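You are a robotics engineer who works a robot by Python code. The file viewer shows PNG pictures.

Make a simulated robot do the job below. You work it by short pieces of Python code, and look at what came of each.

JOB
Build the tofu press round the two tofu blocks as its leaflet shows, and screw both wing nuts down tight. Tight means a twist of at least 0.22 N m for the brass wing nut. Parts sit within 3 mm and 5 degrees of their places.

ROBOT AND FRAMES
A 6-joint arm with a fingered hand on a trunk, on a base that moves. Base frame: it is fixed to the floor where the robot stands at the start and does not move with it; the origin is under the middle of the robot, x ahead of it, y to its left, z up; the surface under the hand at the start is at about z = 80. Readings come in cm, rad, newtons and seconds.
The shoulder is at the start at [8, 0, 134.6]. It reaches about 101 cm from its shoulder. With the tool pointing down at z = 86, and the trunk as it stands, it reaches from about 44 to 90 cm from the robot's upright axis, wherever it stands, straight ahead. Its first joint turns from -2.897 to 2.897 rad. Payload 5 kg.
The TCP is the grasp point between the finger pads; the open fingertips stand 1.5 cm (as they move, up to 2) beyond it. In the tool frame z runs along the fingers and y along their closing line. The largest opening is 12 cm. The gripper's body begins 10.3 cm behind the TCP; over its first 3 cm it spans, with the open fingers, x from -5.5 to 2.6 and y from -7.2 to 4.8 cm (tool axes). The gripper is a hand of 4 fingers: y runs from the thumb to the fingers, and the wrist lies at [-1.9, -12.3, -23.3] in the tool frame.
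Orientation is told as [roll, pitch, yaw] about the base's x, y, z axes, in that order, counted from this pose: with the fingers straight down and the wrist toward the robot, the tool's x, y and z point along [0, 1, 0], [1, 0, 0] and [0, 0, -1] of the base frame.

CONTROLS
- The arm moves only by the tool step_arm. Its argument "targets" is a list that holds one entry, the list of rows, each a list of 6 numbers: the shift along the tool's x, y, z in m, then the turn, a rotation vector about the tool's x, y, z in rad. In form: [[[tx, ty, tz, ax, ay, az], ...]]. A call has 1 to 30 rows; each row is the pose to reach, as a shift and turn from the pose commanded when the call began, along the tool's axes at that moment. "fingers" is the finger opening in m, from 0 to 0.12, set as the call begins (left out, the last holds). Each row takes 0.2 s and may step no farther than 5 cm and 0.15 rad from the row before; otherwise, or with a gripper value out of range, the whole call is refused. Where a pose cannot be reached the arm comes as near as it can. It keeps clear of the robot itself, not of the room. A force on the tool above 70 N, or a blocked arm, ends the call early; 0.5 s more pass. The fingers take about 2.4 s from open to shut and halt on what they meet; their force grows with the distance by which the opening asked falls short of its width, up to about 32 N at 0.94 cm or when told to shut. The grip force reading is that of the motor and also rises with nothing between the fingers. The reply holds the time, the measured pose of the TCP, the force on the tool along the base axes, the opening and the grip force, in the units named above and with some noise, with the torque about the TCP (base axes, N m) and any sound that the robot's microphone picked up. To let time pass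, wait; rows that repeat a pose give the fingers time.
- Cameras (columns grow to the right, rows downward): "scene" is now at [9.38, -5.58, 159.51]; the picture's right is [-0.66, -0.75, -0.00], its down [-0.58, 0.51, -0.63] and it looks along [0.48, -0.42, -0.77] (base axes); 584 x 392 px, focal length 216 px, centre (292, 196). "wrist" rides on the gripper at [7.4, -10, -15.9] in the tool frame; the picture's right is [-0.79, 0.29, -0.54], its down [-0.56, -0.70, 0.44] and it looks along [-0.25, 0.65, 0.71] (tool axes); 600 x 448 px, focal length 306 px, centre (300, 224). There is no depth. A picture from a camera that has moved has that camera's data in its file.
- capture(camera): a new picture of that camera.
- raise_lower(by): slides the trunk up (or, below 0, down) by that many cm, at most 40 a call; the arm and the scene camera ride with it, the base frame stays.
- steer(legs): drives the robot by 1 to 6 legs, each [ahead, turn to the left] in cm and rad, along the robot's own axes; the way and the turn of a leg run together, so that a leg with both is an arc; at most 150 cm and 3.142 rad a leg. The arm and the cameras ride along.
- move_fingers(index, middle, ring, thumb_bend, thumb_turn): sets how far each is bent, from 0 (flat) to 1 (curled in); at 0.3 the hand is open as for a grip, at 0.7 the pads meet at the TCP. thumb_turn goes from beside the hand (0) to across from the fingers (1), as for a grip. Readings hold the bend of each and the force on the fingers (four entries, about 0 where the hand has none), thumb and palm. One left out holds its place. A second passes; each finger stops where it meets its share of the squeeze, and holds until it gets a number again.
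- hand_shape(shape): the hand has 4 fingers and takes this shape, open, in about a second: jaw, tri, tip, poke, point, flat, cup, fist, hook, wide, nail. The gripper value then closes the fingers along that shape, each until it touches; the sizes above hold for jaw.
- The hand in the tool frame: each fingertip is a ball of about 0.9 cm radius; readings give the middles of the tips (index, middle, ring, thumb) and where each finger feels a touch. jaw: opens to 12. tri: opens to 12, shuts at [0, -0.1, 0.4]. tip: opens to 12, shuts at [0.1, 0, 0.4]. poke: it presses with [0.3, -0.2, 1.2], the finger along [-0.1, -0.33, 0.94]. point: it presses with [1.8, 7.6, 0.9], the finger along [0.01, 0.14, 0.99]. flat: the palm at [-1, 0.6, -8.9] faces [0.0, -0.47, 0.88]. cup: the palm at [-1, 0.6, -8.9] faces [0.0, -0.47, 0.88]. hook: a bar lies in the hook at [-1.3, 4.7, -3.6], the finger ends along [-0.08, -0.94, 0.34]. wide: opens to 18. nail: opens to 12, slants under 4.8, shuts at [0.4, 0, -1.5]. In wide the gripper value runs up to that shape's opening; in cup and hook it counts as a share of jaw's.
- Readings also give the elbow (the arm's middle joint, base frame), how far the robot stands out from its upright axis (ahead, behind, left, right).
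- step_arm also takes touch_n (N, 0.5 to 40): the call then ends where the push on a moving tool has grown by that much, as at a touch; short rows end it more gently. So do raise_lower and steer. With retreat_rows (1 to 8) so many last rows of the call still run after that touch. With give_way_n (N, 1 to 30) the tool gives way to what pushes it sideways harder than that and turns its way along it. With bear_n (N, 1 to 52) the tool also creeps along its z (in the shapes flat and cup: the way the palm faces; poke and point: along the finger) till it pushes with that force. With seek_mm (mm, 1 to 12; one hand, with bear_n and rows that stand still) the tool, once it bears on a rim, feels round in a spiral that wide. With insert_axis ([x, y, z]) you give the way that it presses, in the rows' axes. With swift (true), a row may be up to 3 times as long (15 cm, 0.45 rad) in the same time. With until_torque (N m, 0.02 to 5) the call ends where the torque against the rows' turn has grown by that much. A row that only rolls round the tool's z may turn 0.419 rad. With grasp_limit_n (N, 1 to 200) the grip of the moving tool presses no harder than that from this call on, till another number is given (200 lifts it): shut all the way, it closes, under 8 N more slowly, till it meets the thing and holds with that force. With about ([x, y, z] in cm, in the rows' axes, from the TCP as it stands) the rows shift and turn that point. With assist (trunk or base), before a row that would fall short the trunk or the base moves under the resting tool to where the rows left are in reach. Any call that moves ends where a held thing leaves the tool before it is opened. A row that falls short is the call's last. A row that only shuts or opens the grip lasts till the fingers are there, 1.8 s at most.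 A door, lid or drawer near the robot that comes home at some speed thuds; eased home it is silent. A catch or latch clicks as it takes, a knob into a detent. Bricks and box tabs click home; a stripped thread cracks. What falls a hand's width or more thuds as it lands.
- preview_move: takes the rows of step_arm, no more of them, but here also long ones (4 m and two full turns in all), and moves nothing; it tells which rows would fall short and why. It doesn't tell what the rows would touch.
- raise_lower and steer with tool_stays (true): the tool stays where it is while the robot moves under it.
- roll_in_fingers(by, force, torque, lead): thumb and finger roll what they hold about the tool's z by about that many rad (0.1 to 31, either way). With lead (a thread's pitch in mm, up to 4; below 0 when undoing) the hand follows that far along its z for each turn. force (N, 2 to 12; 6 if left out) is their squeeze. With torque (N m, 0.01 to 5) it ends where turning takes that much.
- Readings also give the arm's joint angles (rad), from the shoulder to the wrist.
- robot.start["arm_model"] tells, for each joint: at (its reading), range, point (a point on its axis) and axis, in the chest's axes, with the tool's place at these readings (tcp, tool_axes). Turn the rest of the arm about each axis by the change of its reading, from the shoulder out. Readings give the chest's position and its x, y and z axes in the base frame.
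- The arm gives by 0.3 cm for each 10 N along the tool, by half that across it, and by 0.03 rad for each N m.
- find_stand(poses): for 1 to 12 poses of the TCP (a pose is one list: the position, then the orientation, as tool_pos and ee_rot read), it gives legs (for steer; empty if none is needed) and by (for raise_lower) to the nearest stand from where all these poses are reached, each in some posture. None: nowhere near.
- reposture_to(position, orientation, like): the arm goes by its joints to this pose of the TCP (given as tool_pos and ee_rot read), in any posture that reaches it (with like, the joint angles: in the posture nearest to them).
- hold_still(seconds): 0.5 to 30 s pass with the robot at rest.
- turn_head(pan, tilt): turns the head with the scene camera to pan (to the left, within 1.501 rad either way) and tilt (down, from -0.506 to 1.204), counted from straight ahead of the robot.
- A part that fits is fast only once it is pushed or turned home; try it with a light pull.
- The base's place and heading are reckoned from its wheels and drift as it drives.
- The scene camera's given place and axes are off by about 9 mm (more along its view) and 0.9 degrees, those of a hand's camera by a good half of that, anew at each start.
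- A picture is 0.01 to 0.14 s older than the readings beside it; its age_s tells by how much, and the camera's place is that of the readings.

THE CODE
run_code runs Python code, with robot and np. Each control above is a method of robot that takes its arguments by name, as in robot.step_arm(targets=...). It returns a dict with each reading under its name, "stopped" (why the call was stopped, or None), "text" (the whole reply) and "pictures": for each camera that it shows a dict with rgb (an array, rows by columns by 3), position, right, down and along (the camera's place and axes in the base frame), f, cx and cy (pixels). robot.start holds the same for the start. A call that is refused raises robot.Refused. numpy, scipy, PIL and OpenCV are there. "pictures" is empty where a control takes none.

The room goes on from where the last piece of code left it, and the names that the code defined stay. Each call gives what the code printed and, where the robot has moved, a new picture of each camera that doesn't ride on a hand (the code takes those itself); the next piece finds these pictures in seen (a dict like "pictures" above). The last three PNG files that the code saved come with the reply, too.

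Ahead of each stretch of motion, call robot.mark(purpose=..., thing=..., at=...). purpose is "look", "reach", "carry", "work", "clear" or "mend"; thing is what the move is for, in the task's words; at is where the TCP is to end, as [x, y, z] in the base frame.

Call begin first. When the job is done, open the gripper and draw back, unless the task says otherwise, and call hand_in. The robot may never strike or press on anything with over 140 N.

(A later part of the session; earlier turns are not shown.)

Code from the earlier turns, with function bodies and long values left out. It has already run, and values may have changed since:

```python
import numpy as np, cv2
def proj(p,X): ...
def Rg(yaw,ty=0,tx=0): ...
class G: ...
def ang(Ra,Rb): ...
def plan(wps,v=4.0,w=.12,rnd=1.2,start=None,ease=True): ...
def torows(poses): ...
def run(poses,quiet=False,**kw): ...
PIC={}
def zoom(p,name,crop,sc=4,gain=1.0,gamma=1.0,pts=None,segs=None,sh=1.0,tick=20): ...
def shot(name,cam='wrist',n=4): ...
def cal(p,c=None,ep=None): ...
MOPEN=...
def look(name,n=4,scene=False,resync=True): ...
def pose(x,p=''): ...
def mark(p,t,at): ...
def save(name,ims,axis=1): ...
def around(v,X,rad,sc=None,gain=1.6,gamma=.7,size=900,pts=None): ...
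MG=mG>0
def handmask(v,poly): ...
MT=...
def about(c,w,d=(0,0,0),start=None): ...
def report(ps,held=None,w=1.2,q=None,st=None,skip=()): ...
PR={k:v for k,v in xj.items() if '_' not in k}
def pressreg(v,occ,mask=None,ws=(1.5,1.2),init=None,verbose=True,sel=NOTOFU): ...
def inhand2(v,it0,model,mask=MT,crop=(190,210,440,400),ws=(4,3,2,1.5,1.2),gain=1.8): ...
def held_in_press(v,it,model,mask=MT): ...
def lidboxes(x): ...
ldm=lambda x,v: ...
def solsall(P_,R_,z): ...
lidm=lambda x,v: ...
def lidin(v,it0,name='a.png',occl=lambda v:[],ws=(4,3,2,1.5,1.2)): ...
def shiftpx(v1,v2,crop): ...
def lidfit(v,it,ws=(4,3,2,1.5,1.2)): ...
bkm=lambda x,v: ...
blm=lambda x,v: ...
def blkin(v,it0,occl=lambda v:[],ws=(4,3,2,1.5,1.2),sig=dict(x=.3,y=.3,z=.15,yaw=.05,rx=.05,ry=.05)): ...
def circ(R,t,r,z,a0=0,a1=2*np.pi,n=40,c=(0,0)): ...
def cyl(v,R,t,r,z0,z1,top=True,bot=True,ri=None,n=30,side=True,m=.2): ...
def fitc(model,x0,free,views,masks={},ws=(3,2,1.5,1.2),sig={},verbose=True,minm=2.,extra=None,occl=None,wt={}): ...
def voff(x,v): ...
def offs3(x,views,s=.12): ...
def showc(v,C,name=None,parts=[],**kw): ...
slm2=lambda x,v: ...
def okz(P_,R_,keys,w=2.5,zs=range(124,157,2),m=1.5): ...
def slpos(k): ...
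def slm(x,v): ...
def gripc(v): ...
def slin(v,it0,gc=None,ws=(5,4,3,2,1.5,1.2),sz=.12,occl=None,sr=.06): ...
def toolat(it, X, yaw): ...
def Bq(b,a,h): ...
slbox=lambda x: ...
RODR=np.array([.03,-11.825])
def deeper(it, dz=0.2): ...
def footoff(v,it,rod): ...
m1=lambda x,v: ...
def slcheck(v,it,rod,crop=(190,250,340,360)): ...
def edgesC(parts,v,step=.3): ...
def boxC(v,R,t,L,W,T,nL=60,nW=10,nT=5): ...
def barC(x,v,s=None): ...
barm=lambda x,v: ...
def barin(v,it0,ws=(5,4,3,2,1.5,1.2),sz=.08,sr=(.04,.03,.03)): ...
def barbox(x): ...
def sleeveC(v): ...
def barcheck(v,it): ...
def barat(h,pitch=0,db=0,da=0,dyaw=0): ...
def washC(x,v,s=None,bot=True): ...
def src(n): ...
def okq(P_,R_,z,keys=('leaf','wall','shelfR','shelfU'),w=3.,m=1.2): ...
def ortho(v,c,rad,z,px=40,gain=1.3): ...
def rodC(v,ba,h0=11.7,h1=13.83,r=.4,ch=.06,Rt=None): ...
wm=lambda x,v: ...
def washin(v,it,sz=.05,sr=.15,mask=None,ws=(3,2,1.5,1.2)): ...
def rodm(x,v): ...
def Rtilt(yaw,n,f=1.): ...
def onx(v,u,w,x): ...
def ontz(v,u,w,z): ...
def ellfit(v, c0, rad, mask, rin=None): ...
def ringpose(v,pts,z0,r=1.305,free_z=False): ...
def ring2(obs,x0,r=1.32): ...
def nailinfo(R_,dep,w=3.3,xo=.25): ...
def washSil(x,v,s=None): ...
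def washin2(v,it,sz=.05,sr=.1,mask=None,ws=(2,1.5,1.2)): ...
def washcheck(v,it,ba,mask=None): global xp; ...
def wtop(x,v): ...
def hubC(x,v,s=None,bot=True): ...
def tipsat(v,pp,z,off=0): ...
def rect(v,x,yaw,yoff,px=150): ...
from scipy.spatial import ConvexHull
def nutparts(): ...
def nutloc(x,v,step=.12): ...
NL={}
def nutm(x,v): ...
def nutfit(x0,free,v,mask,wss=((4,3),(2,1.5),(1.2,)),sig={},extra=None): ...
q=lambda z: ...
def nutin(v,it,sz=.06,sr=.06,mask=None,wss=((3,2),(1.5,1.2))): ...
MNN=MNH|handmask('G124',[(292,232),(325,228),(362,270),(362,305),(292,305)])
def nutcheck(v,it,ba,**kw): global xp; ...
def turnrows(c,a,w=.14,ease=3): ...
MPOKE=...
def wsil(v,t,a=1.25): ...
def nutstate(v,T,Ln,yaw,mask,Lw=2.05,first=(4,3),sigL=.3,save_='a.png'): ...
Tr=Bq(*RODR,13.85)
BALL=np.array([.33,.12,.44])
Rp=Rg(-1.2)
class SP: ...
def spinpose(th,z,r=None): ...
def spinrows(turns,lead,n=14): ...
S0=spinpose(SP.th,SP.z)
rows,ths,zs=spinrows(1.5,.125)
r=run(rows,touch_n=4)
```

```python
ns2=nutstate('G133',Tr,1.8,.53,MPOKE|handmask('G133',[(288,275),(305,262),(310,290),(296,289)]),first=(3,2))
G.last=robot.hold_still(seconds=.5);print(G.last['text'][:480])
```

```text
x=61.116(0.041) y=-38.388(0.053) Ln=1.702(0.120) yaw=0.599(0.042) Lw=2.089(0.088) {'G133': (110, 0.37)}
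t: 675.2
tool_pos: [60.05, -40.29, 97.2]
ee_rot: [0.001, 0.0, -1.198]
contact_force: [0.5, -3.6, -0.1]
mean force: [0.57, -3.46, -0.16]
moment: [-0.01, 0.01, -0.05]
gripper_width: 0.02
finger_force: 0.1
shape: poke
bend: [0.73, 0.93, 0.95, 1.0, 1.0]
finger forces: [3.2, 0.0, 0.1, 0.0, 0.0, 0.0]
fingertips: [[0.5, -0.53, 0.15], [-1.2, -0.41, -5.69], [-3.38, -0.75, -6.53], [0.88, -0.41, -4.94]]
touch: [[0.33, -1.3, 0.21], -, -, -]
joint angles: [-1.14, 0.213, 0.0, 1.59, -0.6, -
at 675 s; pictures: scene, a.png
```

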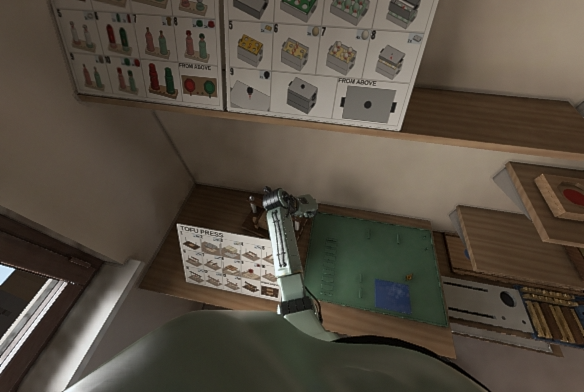

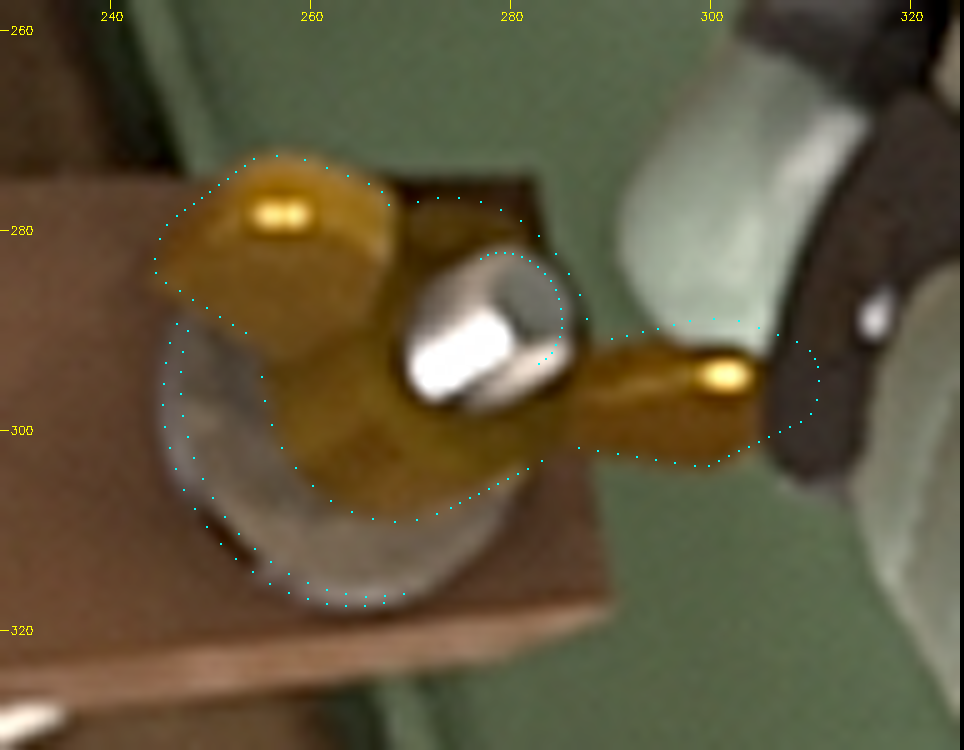

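```python
SP.z-=.03
rows,ths,zs=spinrows(2.,.15)
mark('work','wing nut',rows[-1][0]);r=run(rows,touch_n=4,grasp_limit_n=1);print(r['text'][:600])
if not r['stopped']: SP.th,SP.z=ths[-1],zs[-1]
p=shot('G134','wrist',4);p['ep']=G.ep
P,R=p['tool'];b=P+R@np.array(G.last['fingertips'][0]);th=np.arctan2(*(b[:2]-SP.c)[::-1]);print(b,th,np.linalg.norm(b[:2]-SP.c))
ns3=nutstate('G134',Tr,2.0,th-.6,MPOKE,first=(4,3))
```

```text
t 678.0 pos [59.12, -36.89, 97.04] rot [0.002, -0.001, -1.197] F [-1.8, 0.1, -0.4] M [0.04, -0.01, 0.01] w 0.02 ff [1.6, 0.1, 0.0, 0.0, 0.0, 0.1] q [-1.213, 0.195, 0.0, 1.613, -0.614, -1.592, 1.204] z 155.29
  >> touch: [[1.19, 0.08, 0.02], -, -, -]
  >> stopped in row 6: the force on the tool changed by as much as was asked; the commanded pose now lies on the row's line, as far along as the tool got
t: 678.0
tool_pos: [59.12, -36.89, 97.04]
ee_rot: [0.002, -0.001, -1.197]
contact_force: [-1.8, 0.1, -0.4]
moment: [0.04, -0.01, 0.01]
gripper_width: 0.02
finger_force: 0.1
shape: poke
bend: [0.71, 0.93, 0.95, 1.0, 1.0]
finger forces: [1.6, 0.1, 0.0, 0.0, 0.0, 0.1]
fingertips: [[0.39, -0.2, 0.28], [-1.2, -0.41, -5.69], [-3.38, -0.75, -6.53], [0.71, -0.45, -4.83]]
touch: [[1.19, 0.08, 0.02], -, -, -]
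joint angles: [-1.213, 0.195, 0.0, 1.613, -0.614, -1.592, 1.204]
elbow: [18.96, -29.02, 116.22]
joints allow a turn about the tool's z of: [0.873, -3.491]
trunk travel left (down, up): [-83.3, 0.7]
[ 59.5  -36.62  96.85] 2.3081660634166754 2.3529517096491857
x=61.066(0.049) y=-38.363(0.085) Ln=1.805(0.148) yaw=1.668(0.045) Lw=2.072(0.095) {'G134': (62, 0.34)}
at 678 s; pictures: scene, a.png
```

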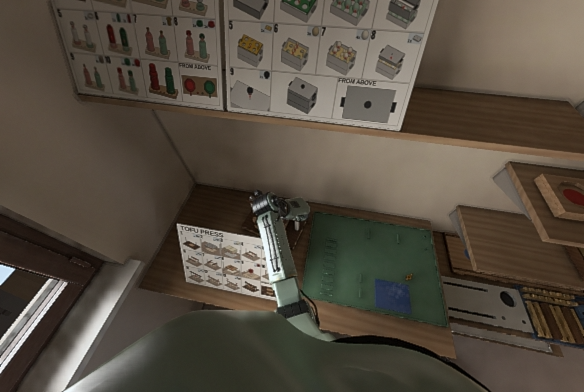

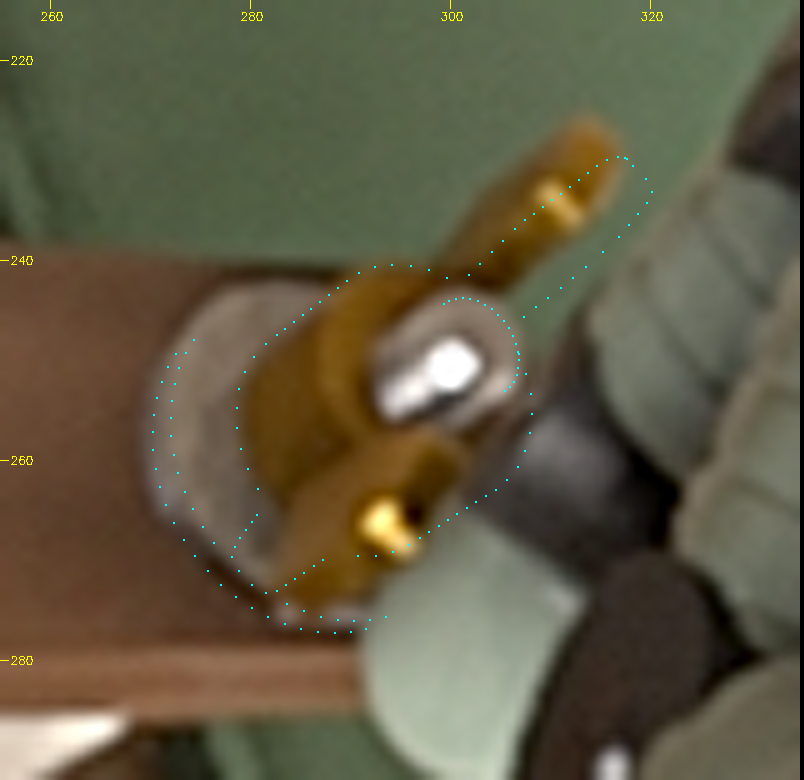

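```python
G.P,G.R=PIC['G134']['tool'];G.R=Rp if ang(G.R,Rp)<.006 else G.R
b=G.P+Rp@BALL;SP.th=np.arctan2(*(b[:2]-SP.c)[::-1]);SP.z=95.05+1.95-.27;SP.r=1.97;print(b,SP.th)
rows,ths,zs=spinrows(2.,.15)
mark('work','wing nut',rows[-1][0]);r=run(rows,touch_n=6);print(r['text'][:600])
if not r['stopped']: SP.th,SP.z=ths[-1],zs[-1]
p=shot('G135','wrist',4);p['ep']=G.ep
P,R=p['tool'];b=P+R@np.array(G.last['fingertips'][0]);th=np.arctan2(*(b[:2]-SP.c)[::-1]);print(b,th,np.linalg.norm(b[:2]-SP.c))
save('b.png',around('G135',Tr-[0,0,1],4,gain=1.8))
ns3=nutstate('G135',Tr,2.0,th-.5,MPOKE,first=(4,3))
```

```text
[ 59.56 -36.94  96.69] 2.3908028138990596
t 688.6 pos [58.99, -37.11, 96.76] rot [-0.005, 0.0, -1.2] F [-2.7, -2.5, -0.5] M [-0.01, 0.02, -0.04] w 0.02 ff [3.7, 0.0, 0.0, 0.0, 0.1, 0.1] q [-1.21, 0.194, 0.0, 1.604, -0.618, -1.59, 1.206] z 155.3
  >> touch: [[1.06, -0.1, 0.18], -, -, -]
  >> stopped in row 28: the force on the tool changed by as much as was asked; the commanded pose now lies on the row's line, as far along as the tool got
t: 688.6
tool_pos: [58.99, -37.11, 96.76]
ee_rot: [-0.005, 0.0, -1.2]
contact_force: [-2.7, -2.5, -0.5]
moment: [-0.01, 0.02, -0.04]
gripper_width: 0.02
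finger_force: 0.1
shape: poke
bend: [0.72, 0.93, 0.95, 1.0, 1.0]
finger forces: [3.7, 0.0, 0.0, 0.0, 0.1, 0.1]
fingertips: [[0.45, -0.1, 0.27], [-1.2, -0.41, -5.69], [-3.38, -0.75, -6.53], [0.84, -0.42, -4.83]]
touch: [[1.06, -0.1, 0.18], -, -, -]
joint angles: [-1.21, 0.194, 0.0, 1.604, -0.618, -1.59, 1.206]
elbow: [19.09, -29.08, 116.18]
joints allow a turn about the tool's z of: [0.873, -3.665]
trunk travel left (down, up): [-83.3, 0.7]
rob
[ 59.37 -36.94  96.52] 2.448792026912999 2.22001329279415
x=61.007(0.052) y=-38.286(0.085) Ln=1.987(0.139) yaw=1.998(0.061) Lw=2.052(0.095) {'G135': (62, 0.29)}
at 689 s; pictures: scene, b.png, a.png
```

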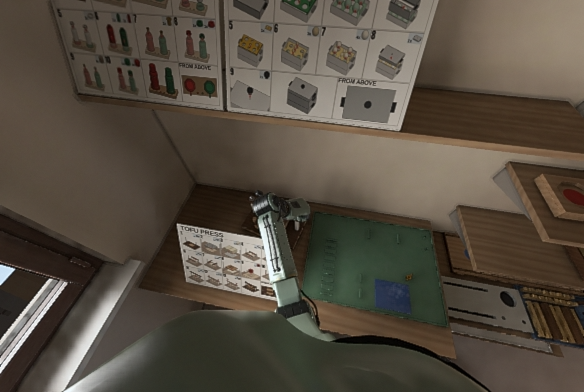

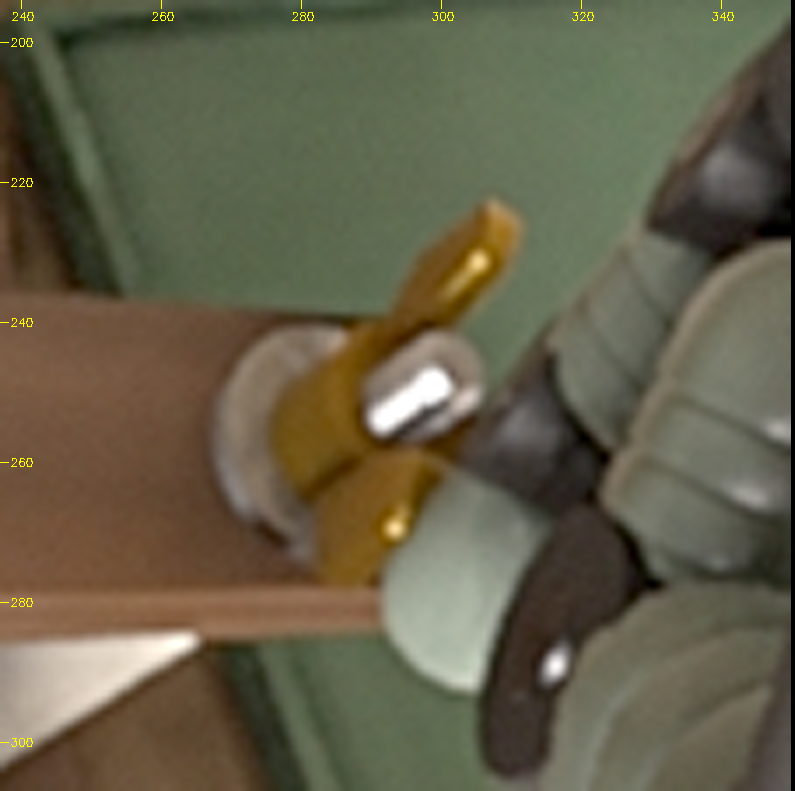

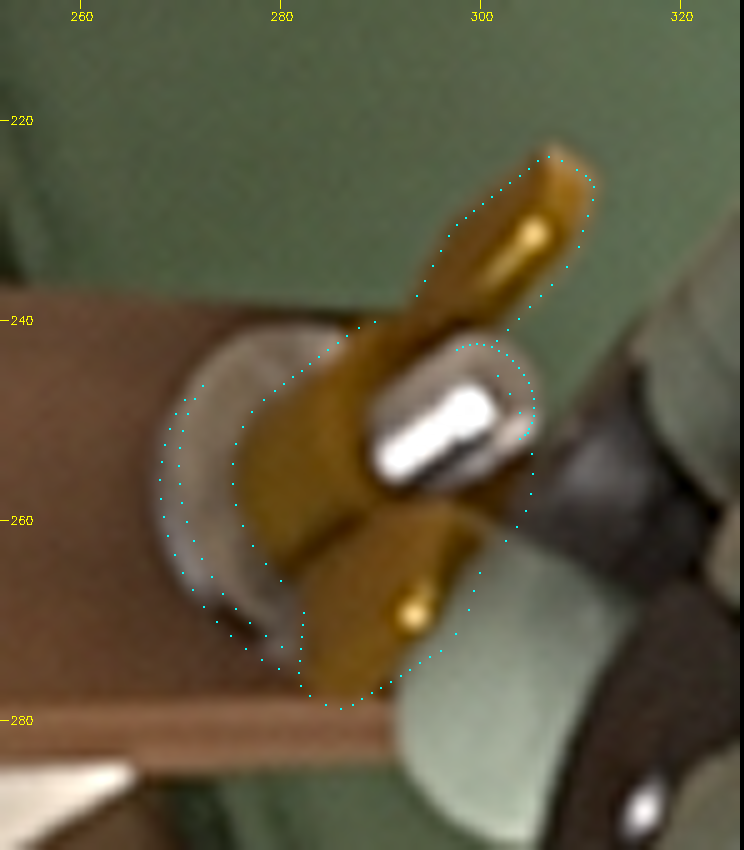

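```python
G.P,G.R=PIC['G135']['tool'];cR=np.array([61.05,-38.35,96.59-2.03]);Rt=Rg(-.1)
tang=np.array([-np.sin(th),np.cos(th),0]);HB=(cR+[0,0,4.9]-Rt@[.1,-.05,0],Rt)
path=plan([(G.P+tang*.3+[0,0,.5],G.R),(G.P+tang*.3+[0,0,2.3],Rg(-1.1)),HB],v=1.2,w=.135,rnd=.7)
print(report(path,None,3.,skip=('rodR','bar','slR')),np.round([p[0][2] for p in path],1))
pv=robot.preview_move(targets=[torows(path)])['text'];print(pv[:30])
if pv.startswith('every row'):
    mark('reach','wing nut',cR+[0,0,1.4]);r=run(path)
    G.last=robot.hand_shape(shape='tip');print(G.last['text'][:500])
    look('G136');save('b.png',zoom(PIC['G136'],None,(200,170,420,370),5,1.6,.8))
    ns4=nutstate('G136',Tr,2.0,2.0,MG|MOPEN,first=(4,3))
```

```text
rows 11 mdq 0.17 q4min 1.62 |q6|max 1.59 {} qend [-0.91  0.13  0.    1.78  0.07 -1.26 -0.11]
True [97.2 98.2 99.  99.2 99.2 99.3 99.3 99.3 99.4 99.4 99.5]
every row is in reach
fingerti
t 691.3 pos [61.27, -38.29, 99.6] rot [0.002, 0.001, -0.102] F [-0.1, 0.2, 0.1] M [0.02, 0.03, 0.05] w 0.02 ff [0.0, 0.1, 0.0, 0.1, 0.0, 0.0] q [-0.913, 0.129, 0.0, 1.773, 0.07, -1.262, -0.108] z 155.49
t: 692.2
tool_pos: [61.27, -38.29, 99.58]
ee_rot: [0.002, 0.002, -0.101]
contact_force: [0.2, -0.3, 0.6]
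moment: [0.01, -0.02, -0.02]
gripper_width: 11.0
finger_force: 0.1
shape: tip
bend: [0.32, 0.93, 0.95, 0.34, 0.98]
finger forces: [0.0, 0.1, 0.0, 0.1, 0.0, 0.0]
fingertips: [[0.02, 6.32, 0.53], [-1.2, -0.41, -5.69], [-3.38, -0.75, -6.53], [-0.02, -6.63, 0.35]]
joint angles: [-0.913, 0.127, 0.0, 1.773, 0.07, -1.26, -0.106]
elbow: [16.31, -32.18, 115.42]
trunk travel left (down, up): [-83.3, 0.
G136 cam [ 61.31 -38.39  99.64] [0.0022, 0.0027, -0.1019] read [61.27, -38.29, 99.59] [0.002, 0.002, -0.101] w 11.05 tips [[0.02, 6.32, 0.53], [-1.2, -0.41, -5.69], [-3.38, -0.75, -6.53], [0.01, -6.96, 0.25]] ff [0.0, 0.0, 0.0, 0.0, 0.0, 0.0] meanF [0.18, 0.2, -0.14] M [0.03, 0.06, 0.01]
x=61.040(0.053) y=-38.404(0.067) Ln=2.084(0.138) yaw=2.039(0.034) Lw=2.046(0.093) {'G136': (82, 0.26)}
at 696 s; pictures: scene, b.png, a.png
```

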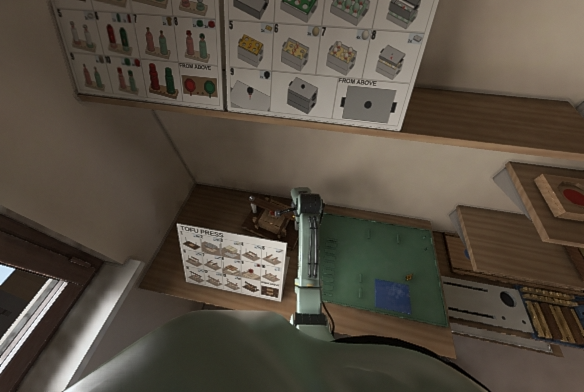

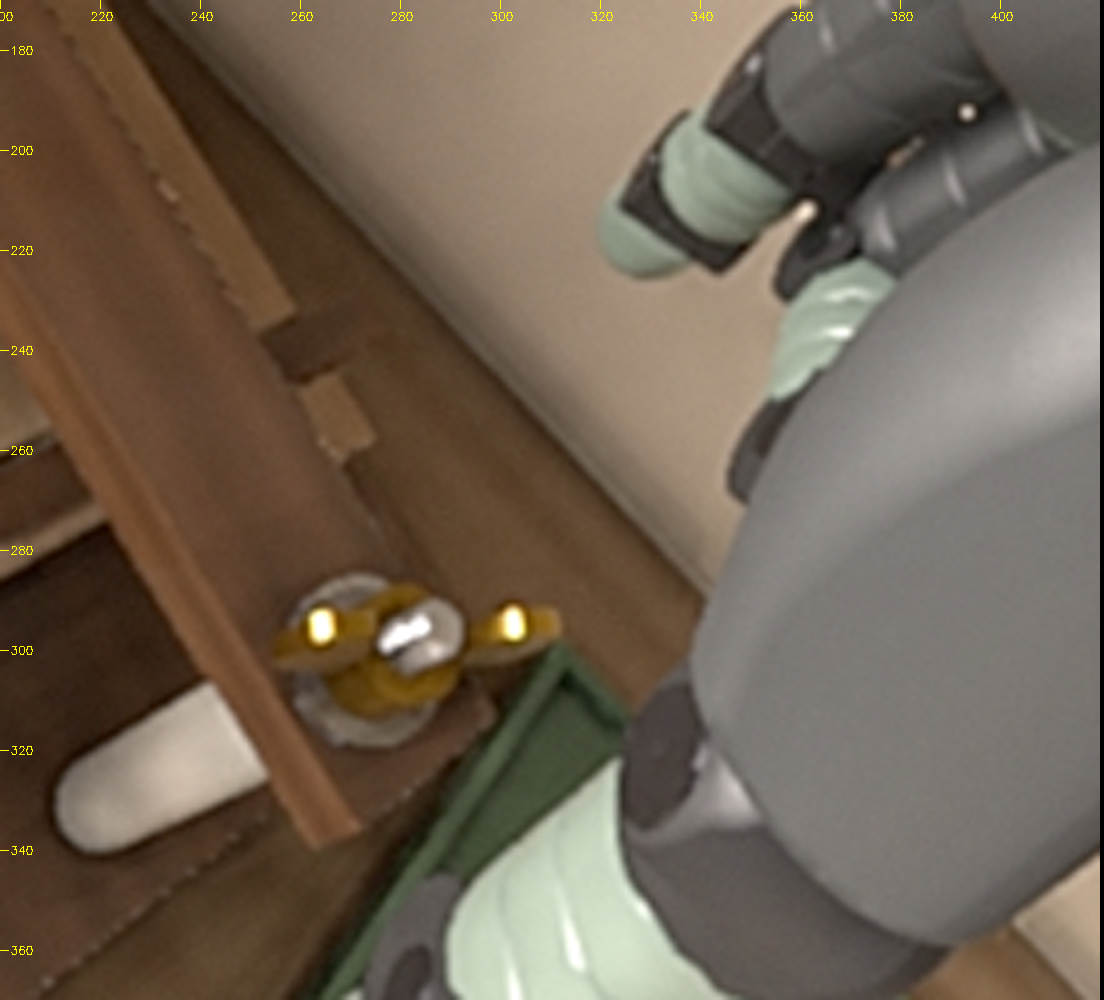

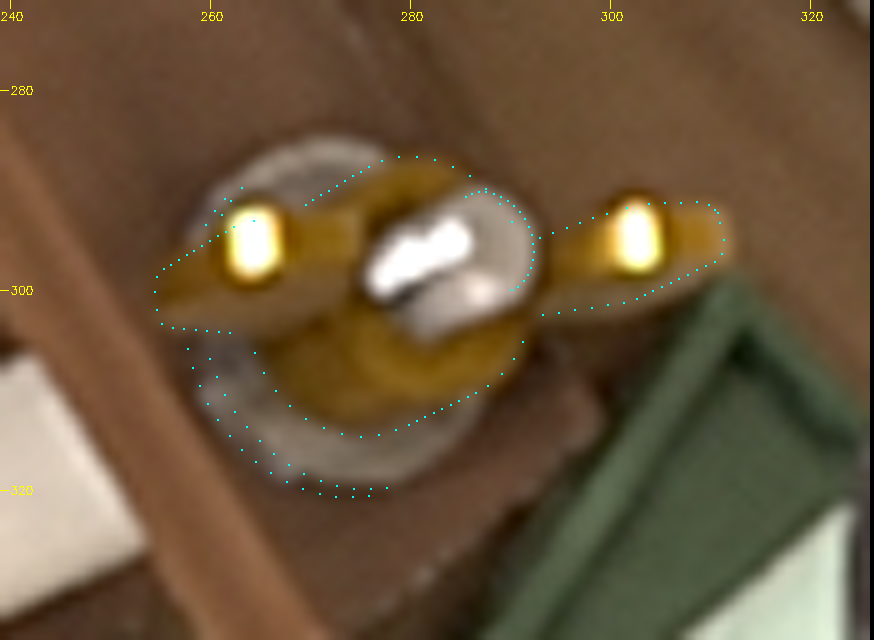

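```python
cR=np.array([61.04,-38.40,94.52]);Rt=Rg(-.08)
Pt=cR+[0,0,1.38]-Rt@[.08,-.05,0]
mark('reach','wing nut',Pt)
r=run(plan([(Pt+[0,0,2.2],Rt),(Pt,Rt)],v=.42,rnd=.7),fingers=.03,grasp_limit_n=200,touch_n=2.5);print(r['text'][:420])
look('G137');P,R=PIC['G137']['tool']
save('b.png',zoom(PIC['G137'],None,(250,220,380,340),8,1.6,.8))
MTIP=MG|MT
ns5=nutstate('G137',Tr,2.06,2.04,MG,first=(3,2),sigL=.05);print((np.array([ns5['x'],ns5['y'],94.52])-P)@R)
```

```text
t 699.0 pos [61.06, -38.42, 95.74] rot [0.003, -0.007, -0.074] F [-0.2, 0.8, 0.5] M [0.01, 0.0, 0.01] w 3.01 ff [0.1, 0.1, 0.0, 0.0, 0.0, 0.0] q [-0.904, 0.105, 0.0, 1.688, 0.096, -1.147, -0.154] z 155.49
t: 699.0
tool_pos: [61.06, -38.42, 95.74]
ee_rot: [0.003, -0.007, -0.074]
contact_force: [-0.2, 0.8, 0.5]
moment: [0.01, 0.0, 0.01]
gripper_width: 3.01
finger_force: 0.1
shape: tip
bend: [0.59, 0.93, 0.95, 0.6, 1.0]
finger forces: [0.1, 0.1, 0.0, 0.0, 0.0, 0.0]
fingertips: [[0.12, 2.44, 0.47], [-1.21, -0.42, -5.51], [-3.26, -0.84, -6.54], [0.02, -2.47, 0.3]]
joint angles: [-0.904, 0.105, 0.0, 1.688, 0.096, -1.147, -0
G137 cam [ 61.04 -38.46  95.76] [0.0022, -0.004, -0.0754] read [61.07, -38.42, 95.76] [0.003, -0.007, -0.074] w 3.01 tips [[0.12, 2.44, 0.47], [-1.21, -0.42, -5.51], [-3.26, -0.84, -6.54], [0.02, -2.47, 0.3]] ff [0.0, 0.0, 0.0, 0.0, 0.0, 0.1] meanF [0.03, 0.17, -0.15] M [0.02, 0.0, -0.04]
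x=61.003(0.109) y=-38.322(0.076) Ln=2.059(0.049) yaw=2.063(0.063) Lw=2.053(0.090) {'G137': (31, 0.25)}
[ 0.13 -0.05  1.24]
at 699 s; pictures: scene, b.png, a.png
```

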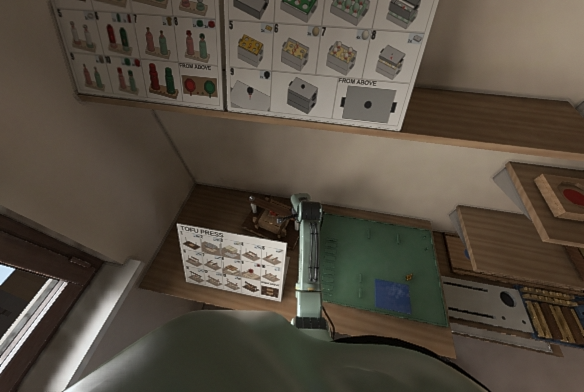

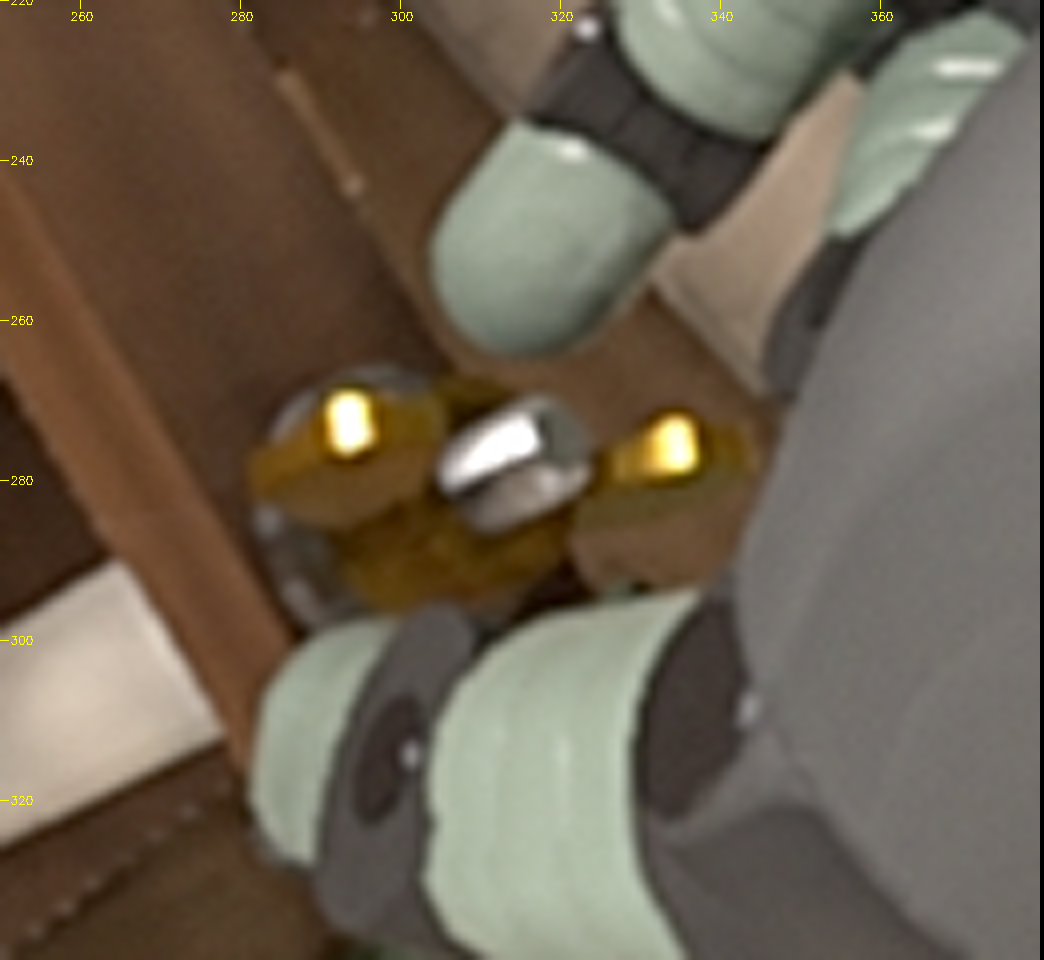

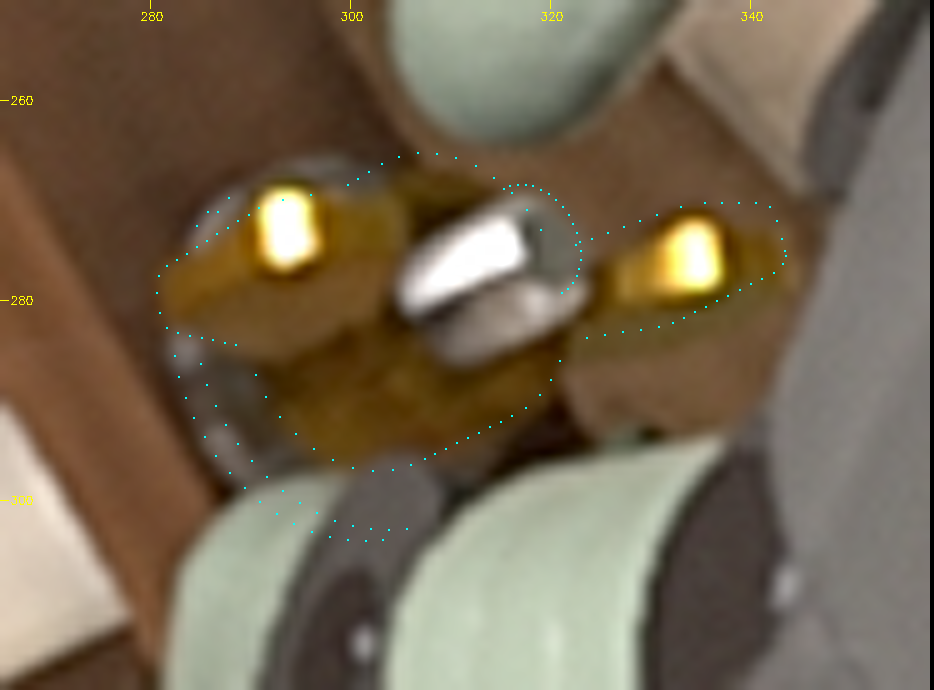

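```python
mark('work','wing nut',G.P)
r=run([(G.P,G.R)]*6,fingers=0.,grasp_limit_n=25)
look('G138');print(G.last['text'][:520]);save('a.png',zoom(PIC['G138'],None,(260,230,370,330),8,1.6,.8))
```

```text
t 701.6 pos [61.05, -38.36, 95.71] rot [0.002, -0.009, -0.076] F [-0.4, -1.8, 0.4] M [-0.05, -0.05, -0.06] w 1.09 ff [21.0, 0.0, 0.0, 0.0, 21.5, 0.1] q [-0.904, 0.103, 0.0, 1.688, 0.094, -1.143, -0.152] z 155.49
  >> mean force: [0.12, -0.73, 0.08]
  >> touch: [[0.36, 0.84, 0.49], -, -, [0.08, -0.86, 0.26]]
G138 cam [ 61.06 -38.5   95.81] [0.0031, -0.0064, -0.0765] read [60.96, -38.42, 95.9] [0.003, -0.009, -0.076] w 1.06 tips [[0.52, 0.96, 0.42], [-1.21, -0.32, -6.85], [-3.25, -0.5, -7.79], [-0.06, -1.24, 0.22]] ff [20.4, 0.0, 0.0, 0.0, 20.1, 0.1] meanF [-0.63, -1.76, 0.63] M [-0.03, -0.02, -0.05]
t: 702.1
tool_pos: [60.96, -38.42, 95.9]
ee_rot: [0.003, -0.009, -0.076]
contact_force: [1.3, -1.0, 0.8]
mean force: [-0.63, -1.76, 0.63]
moment: [-0.03, -0.02, -0.05]
gripper_width: 1.06
finger_force: 25.1
shape: tip
bend: [0.7, 1.0, 1.0, 0.66, 1.0]
finger forces: [20.4, 0.0, 0.0, 0.0, 20.1, 0.1]
fingertips: [[0.52, 0.96, 0.42], [-1.21, -0.32, -6.85], [-3.25, -0.5, -7.79], [-0.06, -1.24, 0.22]]
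touch: [[0.56, 0.67, 0.41], -, -, [0.11, -0.9, 0.21]]
joint angles: [-0.904, 0.105, 0.0, 1.689, 0.098, -1.145, -0.154]
el
at 702 s; pictures: scene, a.png
```

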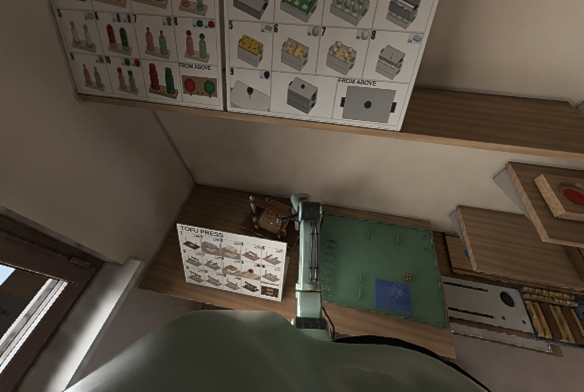

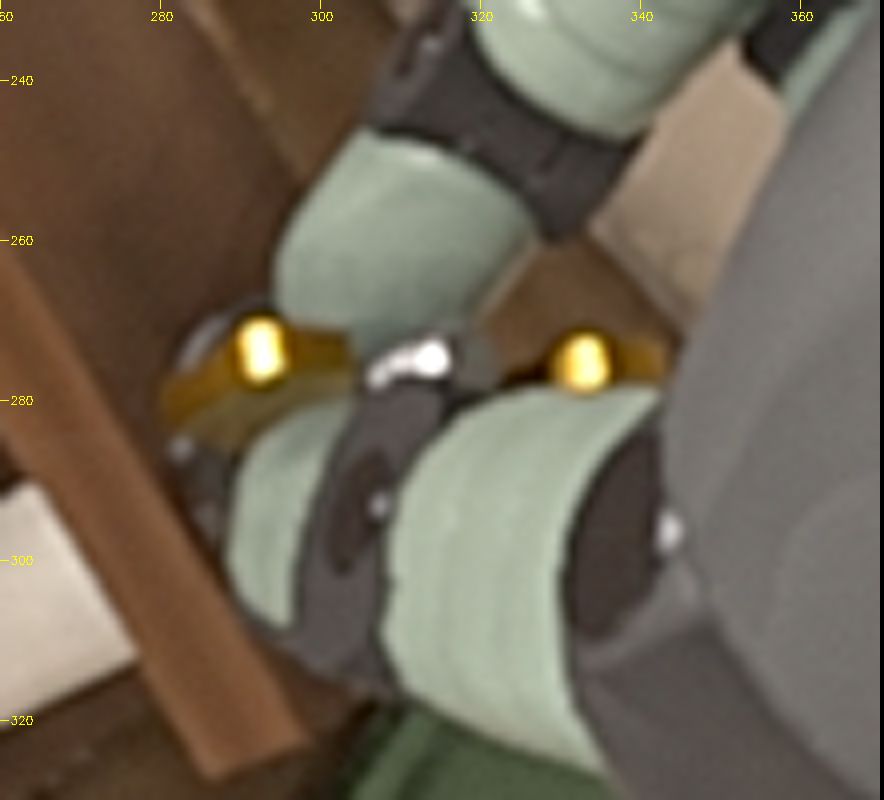

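```python
def avgM(n=6):
    Ms=[];Fs=[]
    for i in range(n): r=robot.hold_still(seconds=.5) if i==0 else robot.capture(camera='wrist');Ms.append(r.get('moment'));Fs.append(r.get('contact_force'))
    return Ms,Fs
c=G.P+G.R@[.1,-.1,0]
path=[about(c,[0,0,-a]) for a in np.arange(1,31)*.04]
r=run(path,until_torque=.25);print(r['text'][:900])
r2=robot.capture(camera='wrist');print(r2.keys())
p=shot('G139','wrist',4);p['ep']=G.ep;save('a.png',zoom(PIC['G139'],None,(260,230,370,330),8,1.6,.8))
```

```text
t 709.2 pos [60.95, -38.3, 96.66] rot [0.007, -0.019, -1.269] F [-1.9, -0.2, 14.6] M [-0.19, -0.15, 0.16] w 0.44 ff [35.1, 0.0, 0.0, 0.0, 31.5, 0.0] q [-1.192, 0.257, 0.0, 1.503, -0.642, -1.576, 1.278] z 155.4
  >> touch: [[-0.1, 0.74, 1.22], -, -, [-0.19, -0.52, 0.21]]
t: 709.2
tool_pos: [60.95, -38.3, 96.66]
ee_rot: [0.007, -0.019, -1.269]
contact_force: [-1.9, -0.2, 14.6]
moment: [-0.19, -0.15, 0.16]
gripper_width: 0.44
finger_force: 24.4
shape: tip
bend: [0.71, 1.0, 1.0, 0.68, 1.0]
finger forces: [35.1, 0.0, 0.0, 0.0, 31.5, 0.0]
fingertips: [[0.42, 0.63, 0.37], [-1.11, -0.3, -6.85], [-3.25, -0.5, -7.79], [-0.27, -0.73, 0.12]]
touch: [[-0.1, 0.74, 1.22], -, -, [-0.19, -0.52, 0.21]]
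joint angles: [-1.192, 0.257, 0.0, 1.503, -0.642, -1.576, 1.278]
elbow: [21.51, -28.98, 117.0]
joints allow a turn about the tool's z of: [1.745, -3.665]
trunk travel left (down, up): [-83.3, 0.7]
robot x, y, heading: [4.14, -22.88, -1.125]
stands out: [43.5, 29.6, 55.6, 33.8]
chest position: [3.66, -23.04, 155.4]
chest axes: [[0.4319, -0.9019, 0.0008], [0.9019, 0.4319, 0.0011], [-0.0013, 0.0003, 1.0]]
head pan, tilt: [0.949, 0.951]
stops so far: 2
dict_keys(['stopped', 'text', 'taken', 'pictures'])
at 709 s; pictures: scene, a.png
```

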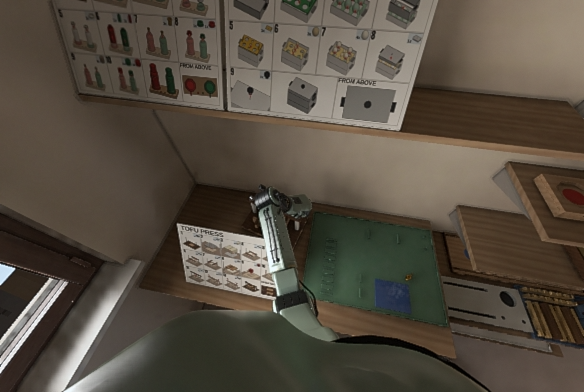

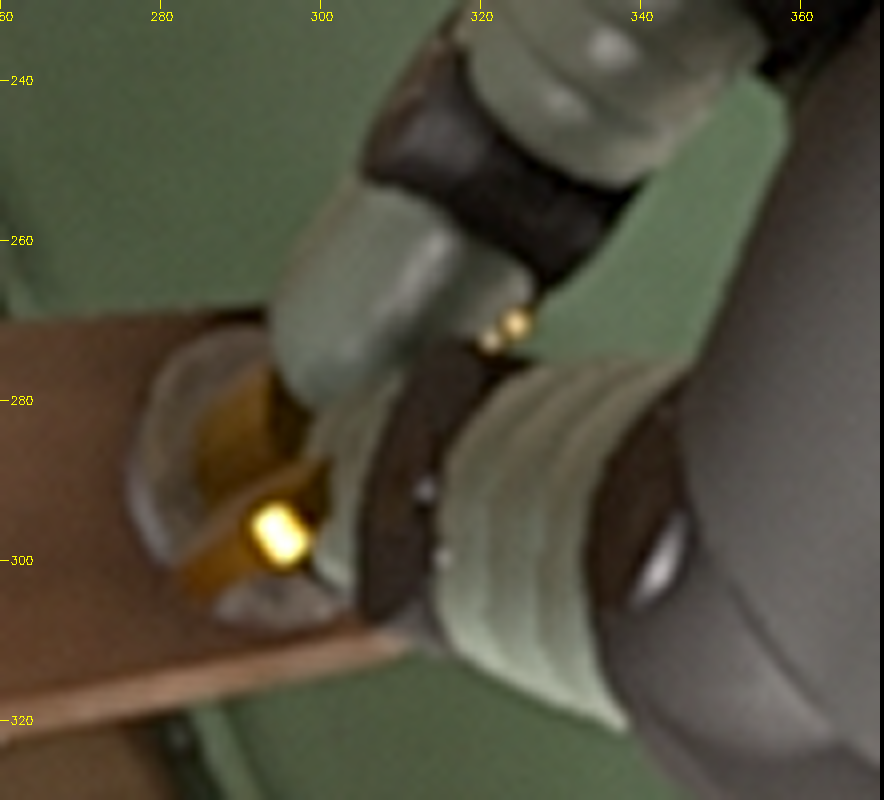

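```python
G.P,G.R=path[-1];P0,Ra=G.P.copy(),G.R.copy()
Pt,Rt=about(c,[0,0,.42],[0,0,.62])
mark('mend','wing nut',Pt)
r=run([about(c,[0,0,a],[0,0,z],start=(P0,Ra)) for a,z in((.05,.3),(.14,.55),(.25,.62),(.35,.62),(.42,.62),(.42,.62))],fingers=.024);print(r['text'][:520])
look('G140');P,R=PIC['G140']['tool']
save('b.png',zoom(PIC['G140'],None,(250,220,380,340),8,1.6,.8))
xp=pressreg('G140',[],MG|MT|MNN)
```

```text
t 710.9 pos [60.78, -38.4, 96.44] rot [-0.002, -0.013, -0.855] F [-0.4, -0.2, -0.7] M [0.01, -0.01, -0.03] w 2.65 ff [0.1, 0.0, 0.1, 0.0, 0.0, 0.1] q [-1.126, 0.15, 0.0, 1.649, -0.494, -1.358, 0.852] z 155.39
t: 710.9
tool_pos: [60.78, -38.4, 96.44]
ee_rot: [-0.002, -0.013, -0.855]
contact_force: [-0.4, -0.2, -0.7]
moment: [0.01, -0.01, -0.03]
gripper_width: 2.65
finger_force: 0.0
shape: tip
bend: [0.61, 0.94, 0.95, 0.62, 1.0]
finger forces: [0.1, 0.0, 0.1, 0.0, 0.0, 0.1]
fingertips: [[0.06, 2.2, 0.49], [-1.09, -0.52, -5.84], [-3.41, -0.77, -6.55], [-0.03, -2.26, 0.36]]
joint angles: [-1.126, 0.15, 0.0, 1.649, -0.494, -1.358, 0.852]
elbow: [17.21, -30.07, 115.72]
joints allow a turn about the tool's z of: [2.094, -3.316
G140 cam [ 61.08 -38.56  96.53] [-0.0006, -0.0107, -0.8552] read [60.79, -38.39, 96.42] [-0.002, -0.013, -0.855] w 2.74 tips [[0.06, 2.2, 0.49], [-1.05, -0.47, -5.57], [-3.41, -0.77, -6.55], [-0.05, -2.38, 0.42]] ff [0.0, 0.1, 0.0, 0.0, 0.0, 0.0] meanF [-0.01, 0.05, -0.23] M [0.01, -0.03, -0.01]
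G140_x=0.054(0.022) G140_y=-0.146(0.023) G140_z=0.124(0.036) G140_i=0.002(0.002) G140_j=0.000(0.002) G140_k=0.001(0.001) {'G140': (1182, 0.39)}
at 711 s; pictures: scene, b.png
```

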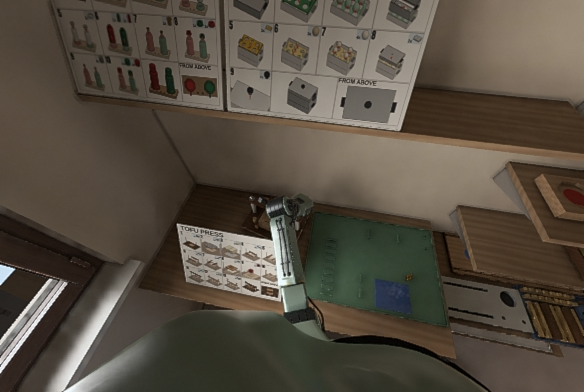

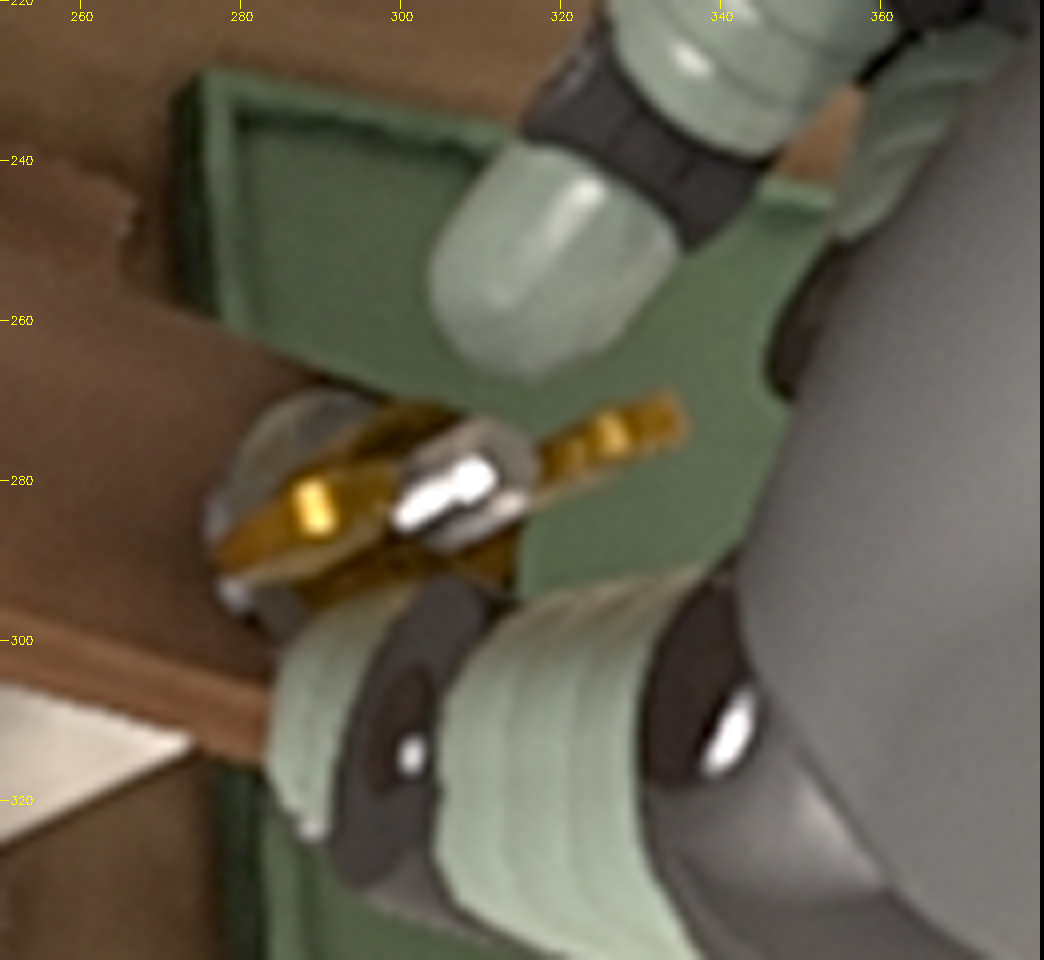

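```python
MT2=handmask('G140',[(280,320),(284,302),(295,292),(308,290),(316,293),(340,288),(346,270),(400,200),(420,380),(300,380)])|handmask('G140',[(302,255),(312,236),(340,236),(328,262),(318,269),(306,266)])
def nutonly(v,T,Ln,yaw,mask,first=(3,2)):
    x=nutfit(dict(x=T[0],y=T[1],z=T[2]-Ln,yaw=yaw,rx=0.,ry=0.),['x','y','yaw'],v,mask,wss=(first,(1.5,1.2)))
    P,R=PIC[v]['tool'];print('axis in tool',(pose(x)[1]-P)@R);save('a.png',showc(v,nutm(x,v),sc=12,gain=1.8));return x
T=Bq(*RODR,13.85);print(T)
xn=nutonly('G140',T,2.07,1.5,MT2)
```

```text
[ 61.09 -38.57  96.71]
x=61.087(0.026) y=-38.368(0.066) yaw=1.487(0.018) {'G140': (71, 0.26)}
axis in tool [ 0.13 -0.16  1.89]
at 711 s; pictures: a.png
```

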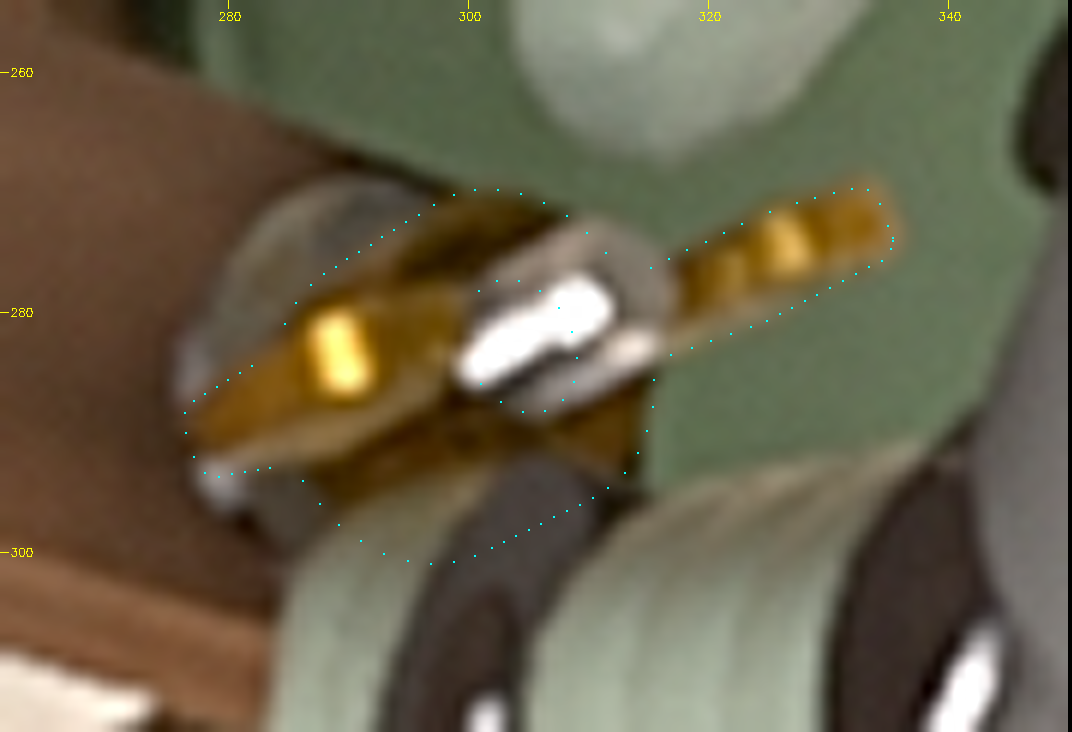

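```python
d=G.R@[.07,-.04,0];c=G.P+G.R@[.02,-.07,0]
path=[about(c,[0,0,-a],d) for a in np.r_[.0,.03,.08,.13+np.arange(27)*.032]]
print(report(path,None,2.,skip=('rodR','bar','slR')))
mark('work','wing nut',G.P+d)
r=run(path,until_torque=.27,fingers=.017);print(r['text'][:700])
r=robot.hold_still(seconds=.5);print(r['moment'],r['mean force'],r['finger forces'],r['touch'] if 'touch' in r else '',r['fingertips']);G.last=r
p=shot('G141','wrist',4);p['ep']=G.ep;save('a.png',zoom(PIC['G141'],None,(260,230,370,330),8,1.6,.8))
```

```text
rows 30 mdq 0.05 q4min 1.23 |q6|max 1.85 {} qend [-1.2   0.44  0.    1.23 -0.65 -1.85  1.77]
True
t 718.4 pos [61.15, -38.27, 96.47] rot [-0.001, -0.008, -1.527] F [-0.1, -1.2, 1.7] M [0.01, -0.06, 0.23] w 1.51 ff [7.4, 0.1, 0.0, 0.0, 6.0, 0.0] q [-1.206, 0.34, 0.0, 1.382, -0.661, -1.716, 1.508] z 155.39
  >> touch: [[-0.33, 1.5, 0.53], -, -, [0.18, -1.82, 0.08]]
  >> stopped in row 22: the torque grew by the amount asked; the commanded pose is now the measured one
t: 718.4
tool_pos: [61.15, -38.27, 96.47]
ee_rot: [-0.001, -0.008, -1.527]
contact_force: [-0.1, -1.2, 1.7]
moment: [0.01, -0.06, 0.23]
gripper_width: 1.51
finger_force: 0.4
shape: tip
bend: [0.63, 0.94, 0.96, 0.65, 1.0]
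finger forces: [7.4, 0.1, 0.0, 0.0, 6.0, 0.0]
fingertips: [[0.19, 1.72, 0.58], [-1.12, -0.42, -5.83], [-3.29, -0.82, -6.83], [-0.46, -1.84, 0.24]]
touch: [[-0.33, 1.5, 0.53], -, -, [0.18, -1.82, 0.08]]
joint angles: [-1.206, 0.34, 0.0, 1.382, -0.661, -1.716, 1.508]
elbow: [24.57, -28.49, 118.33]
joints allow a turn about the tool's z of: [1.571, -4.014]
trunk travel left (down, up): [-83.3, 0.7]
robot x, y, heading: [4.14, -22.88, -1.125]
stands out: [43.7, 29.6, 58.4, 33.8]
[-0.04, -0.04, 0.25] [0.84, -0.37, 0.36] [7.0, 0.0, 0.0, 0.0, 6.2, 0.0] [[-0.36, 1.5, 0.54], None, None, [0.21, -1.77, 0.15]] [[0.19, 1.72, 0.58], [-1.12, -0.42, -5.83], [-3.29, -0.82, -6.83], [-0.46, -1.84, 0.24]]
at 719 s; pictures: scene, a.png
```

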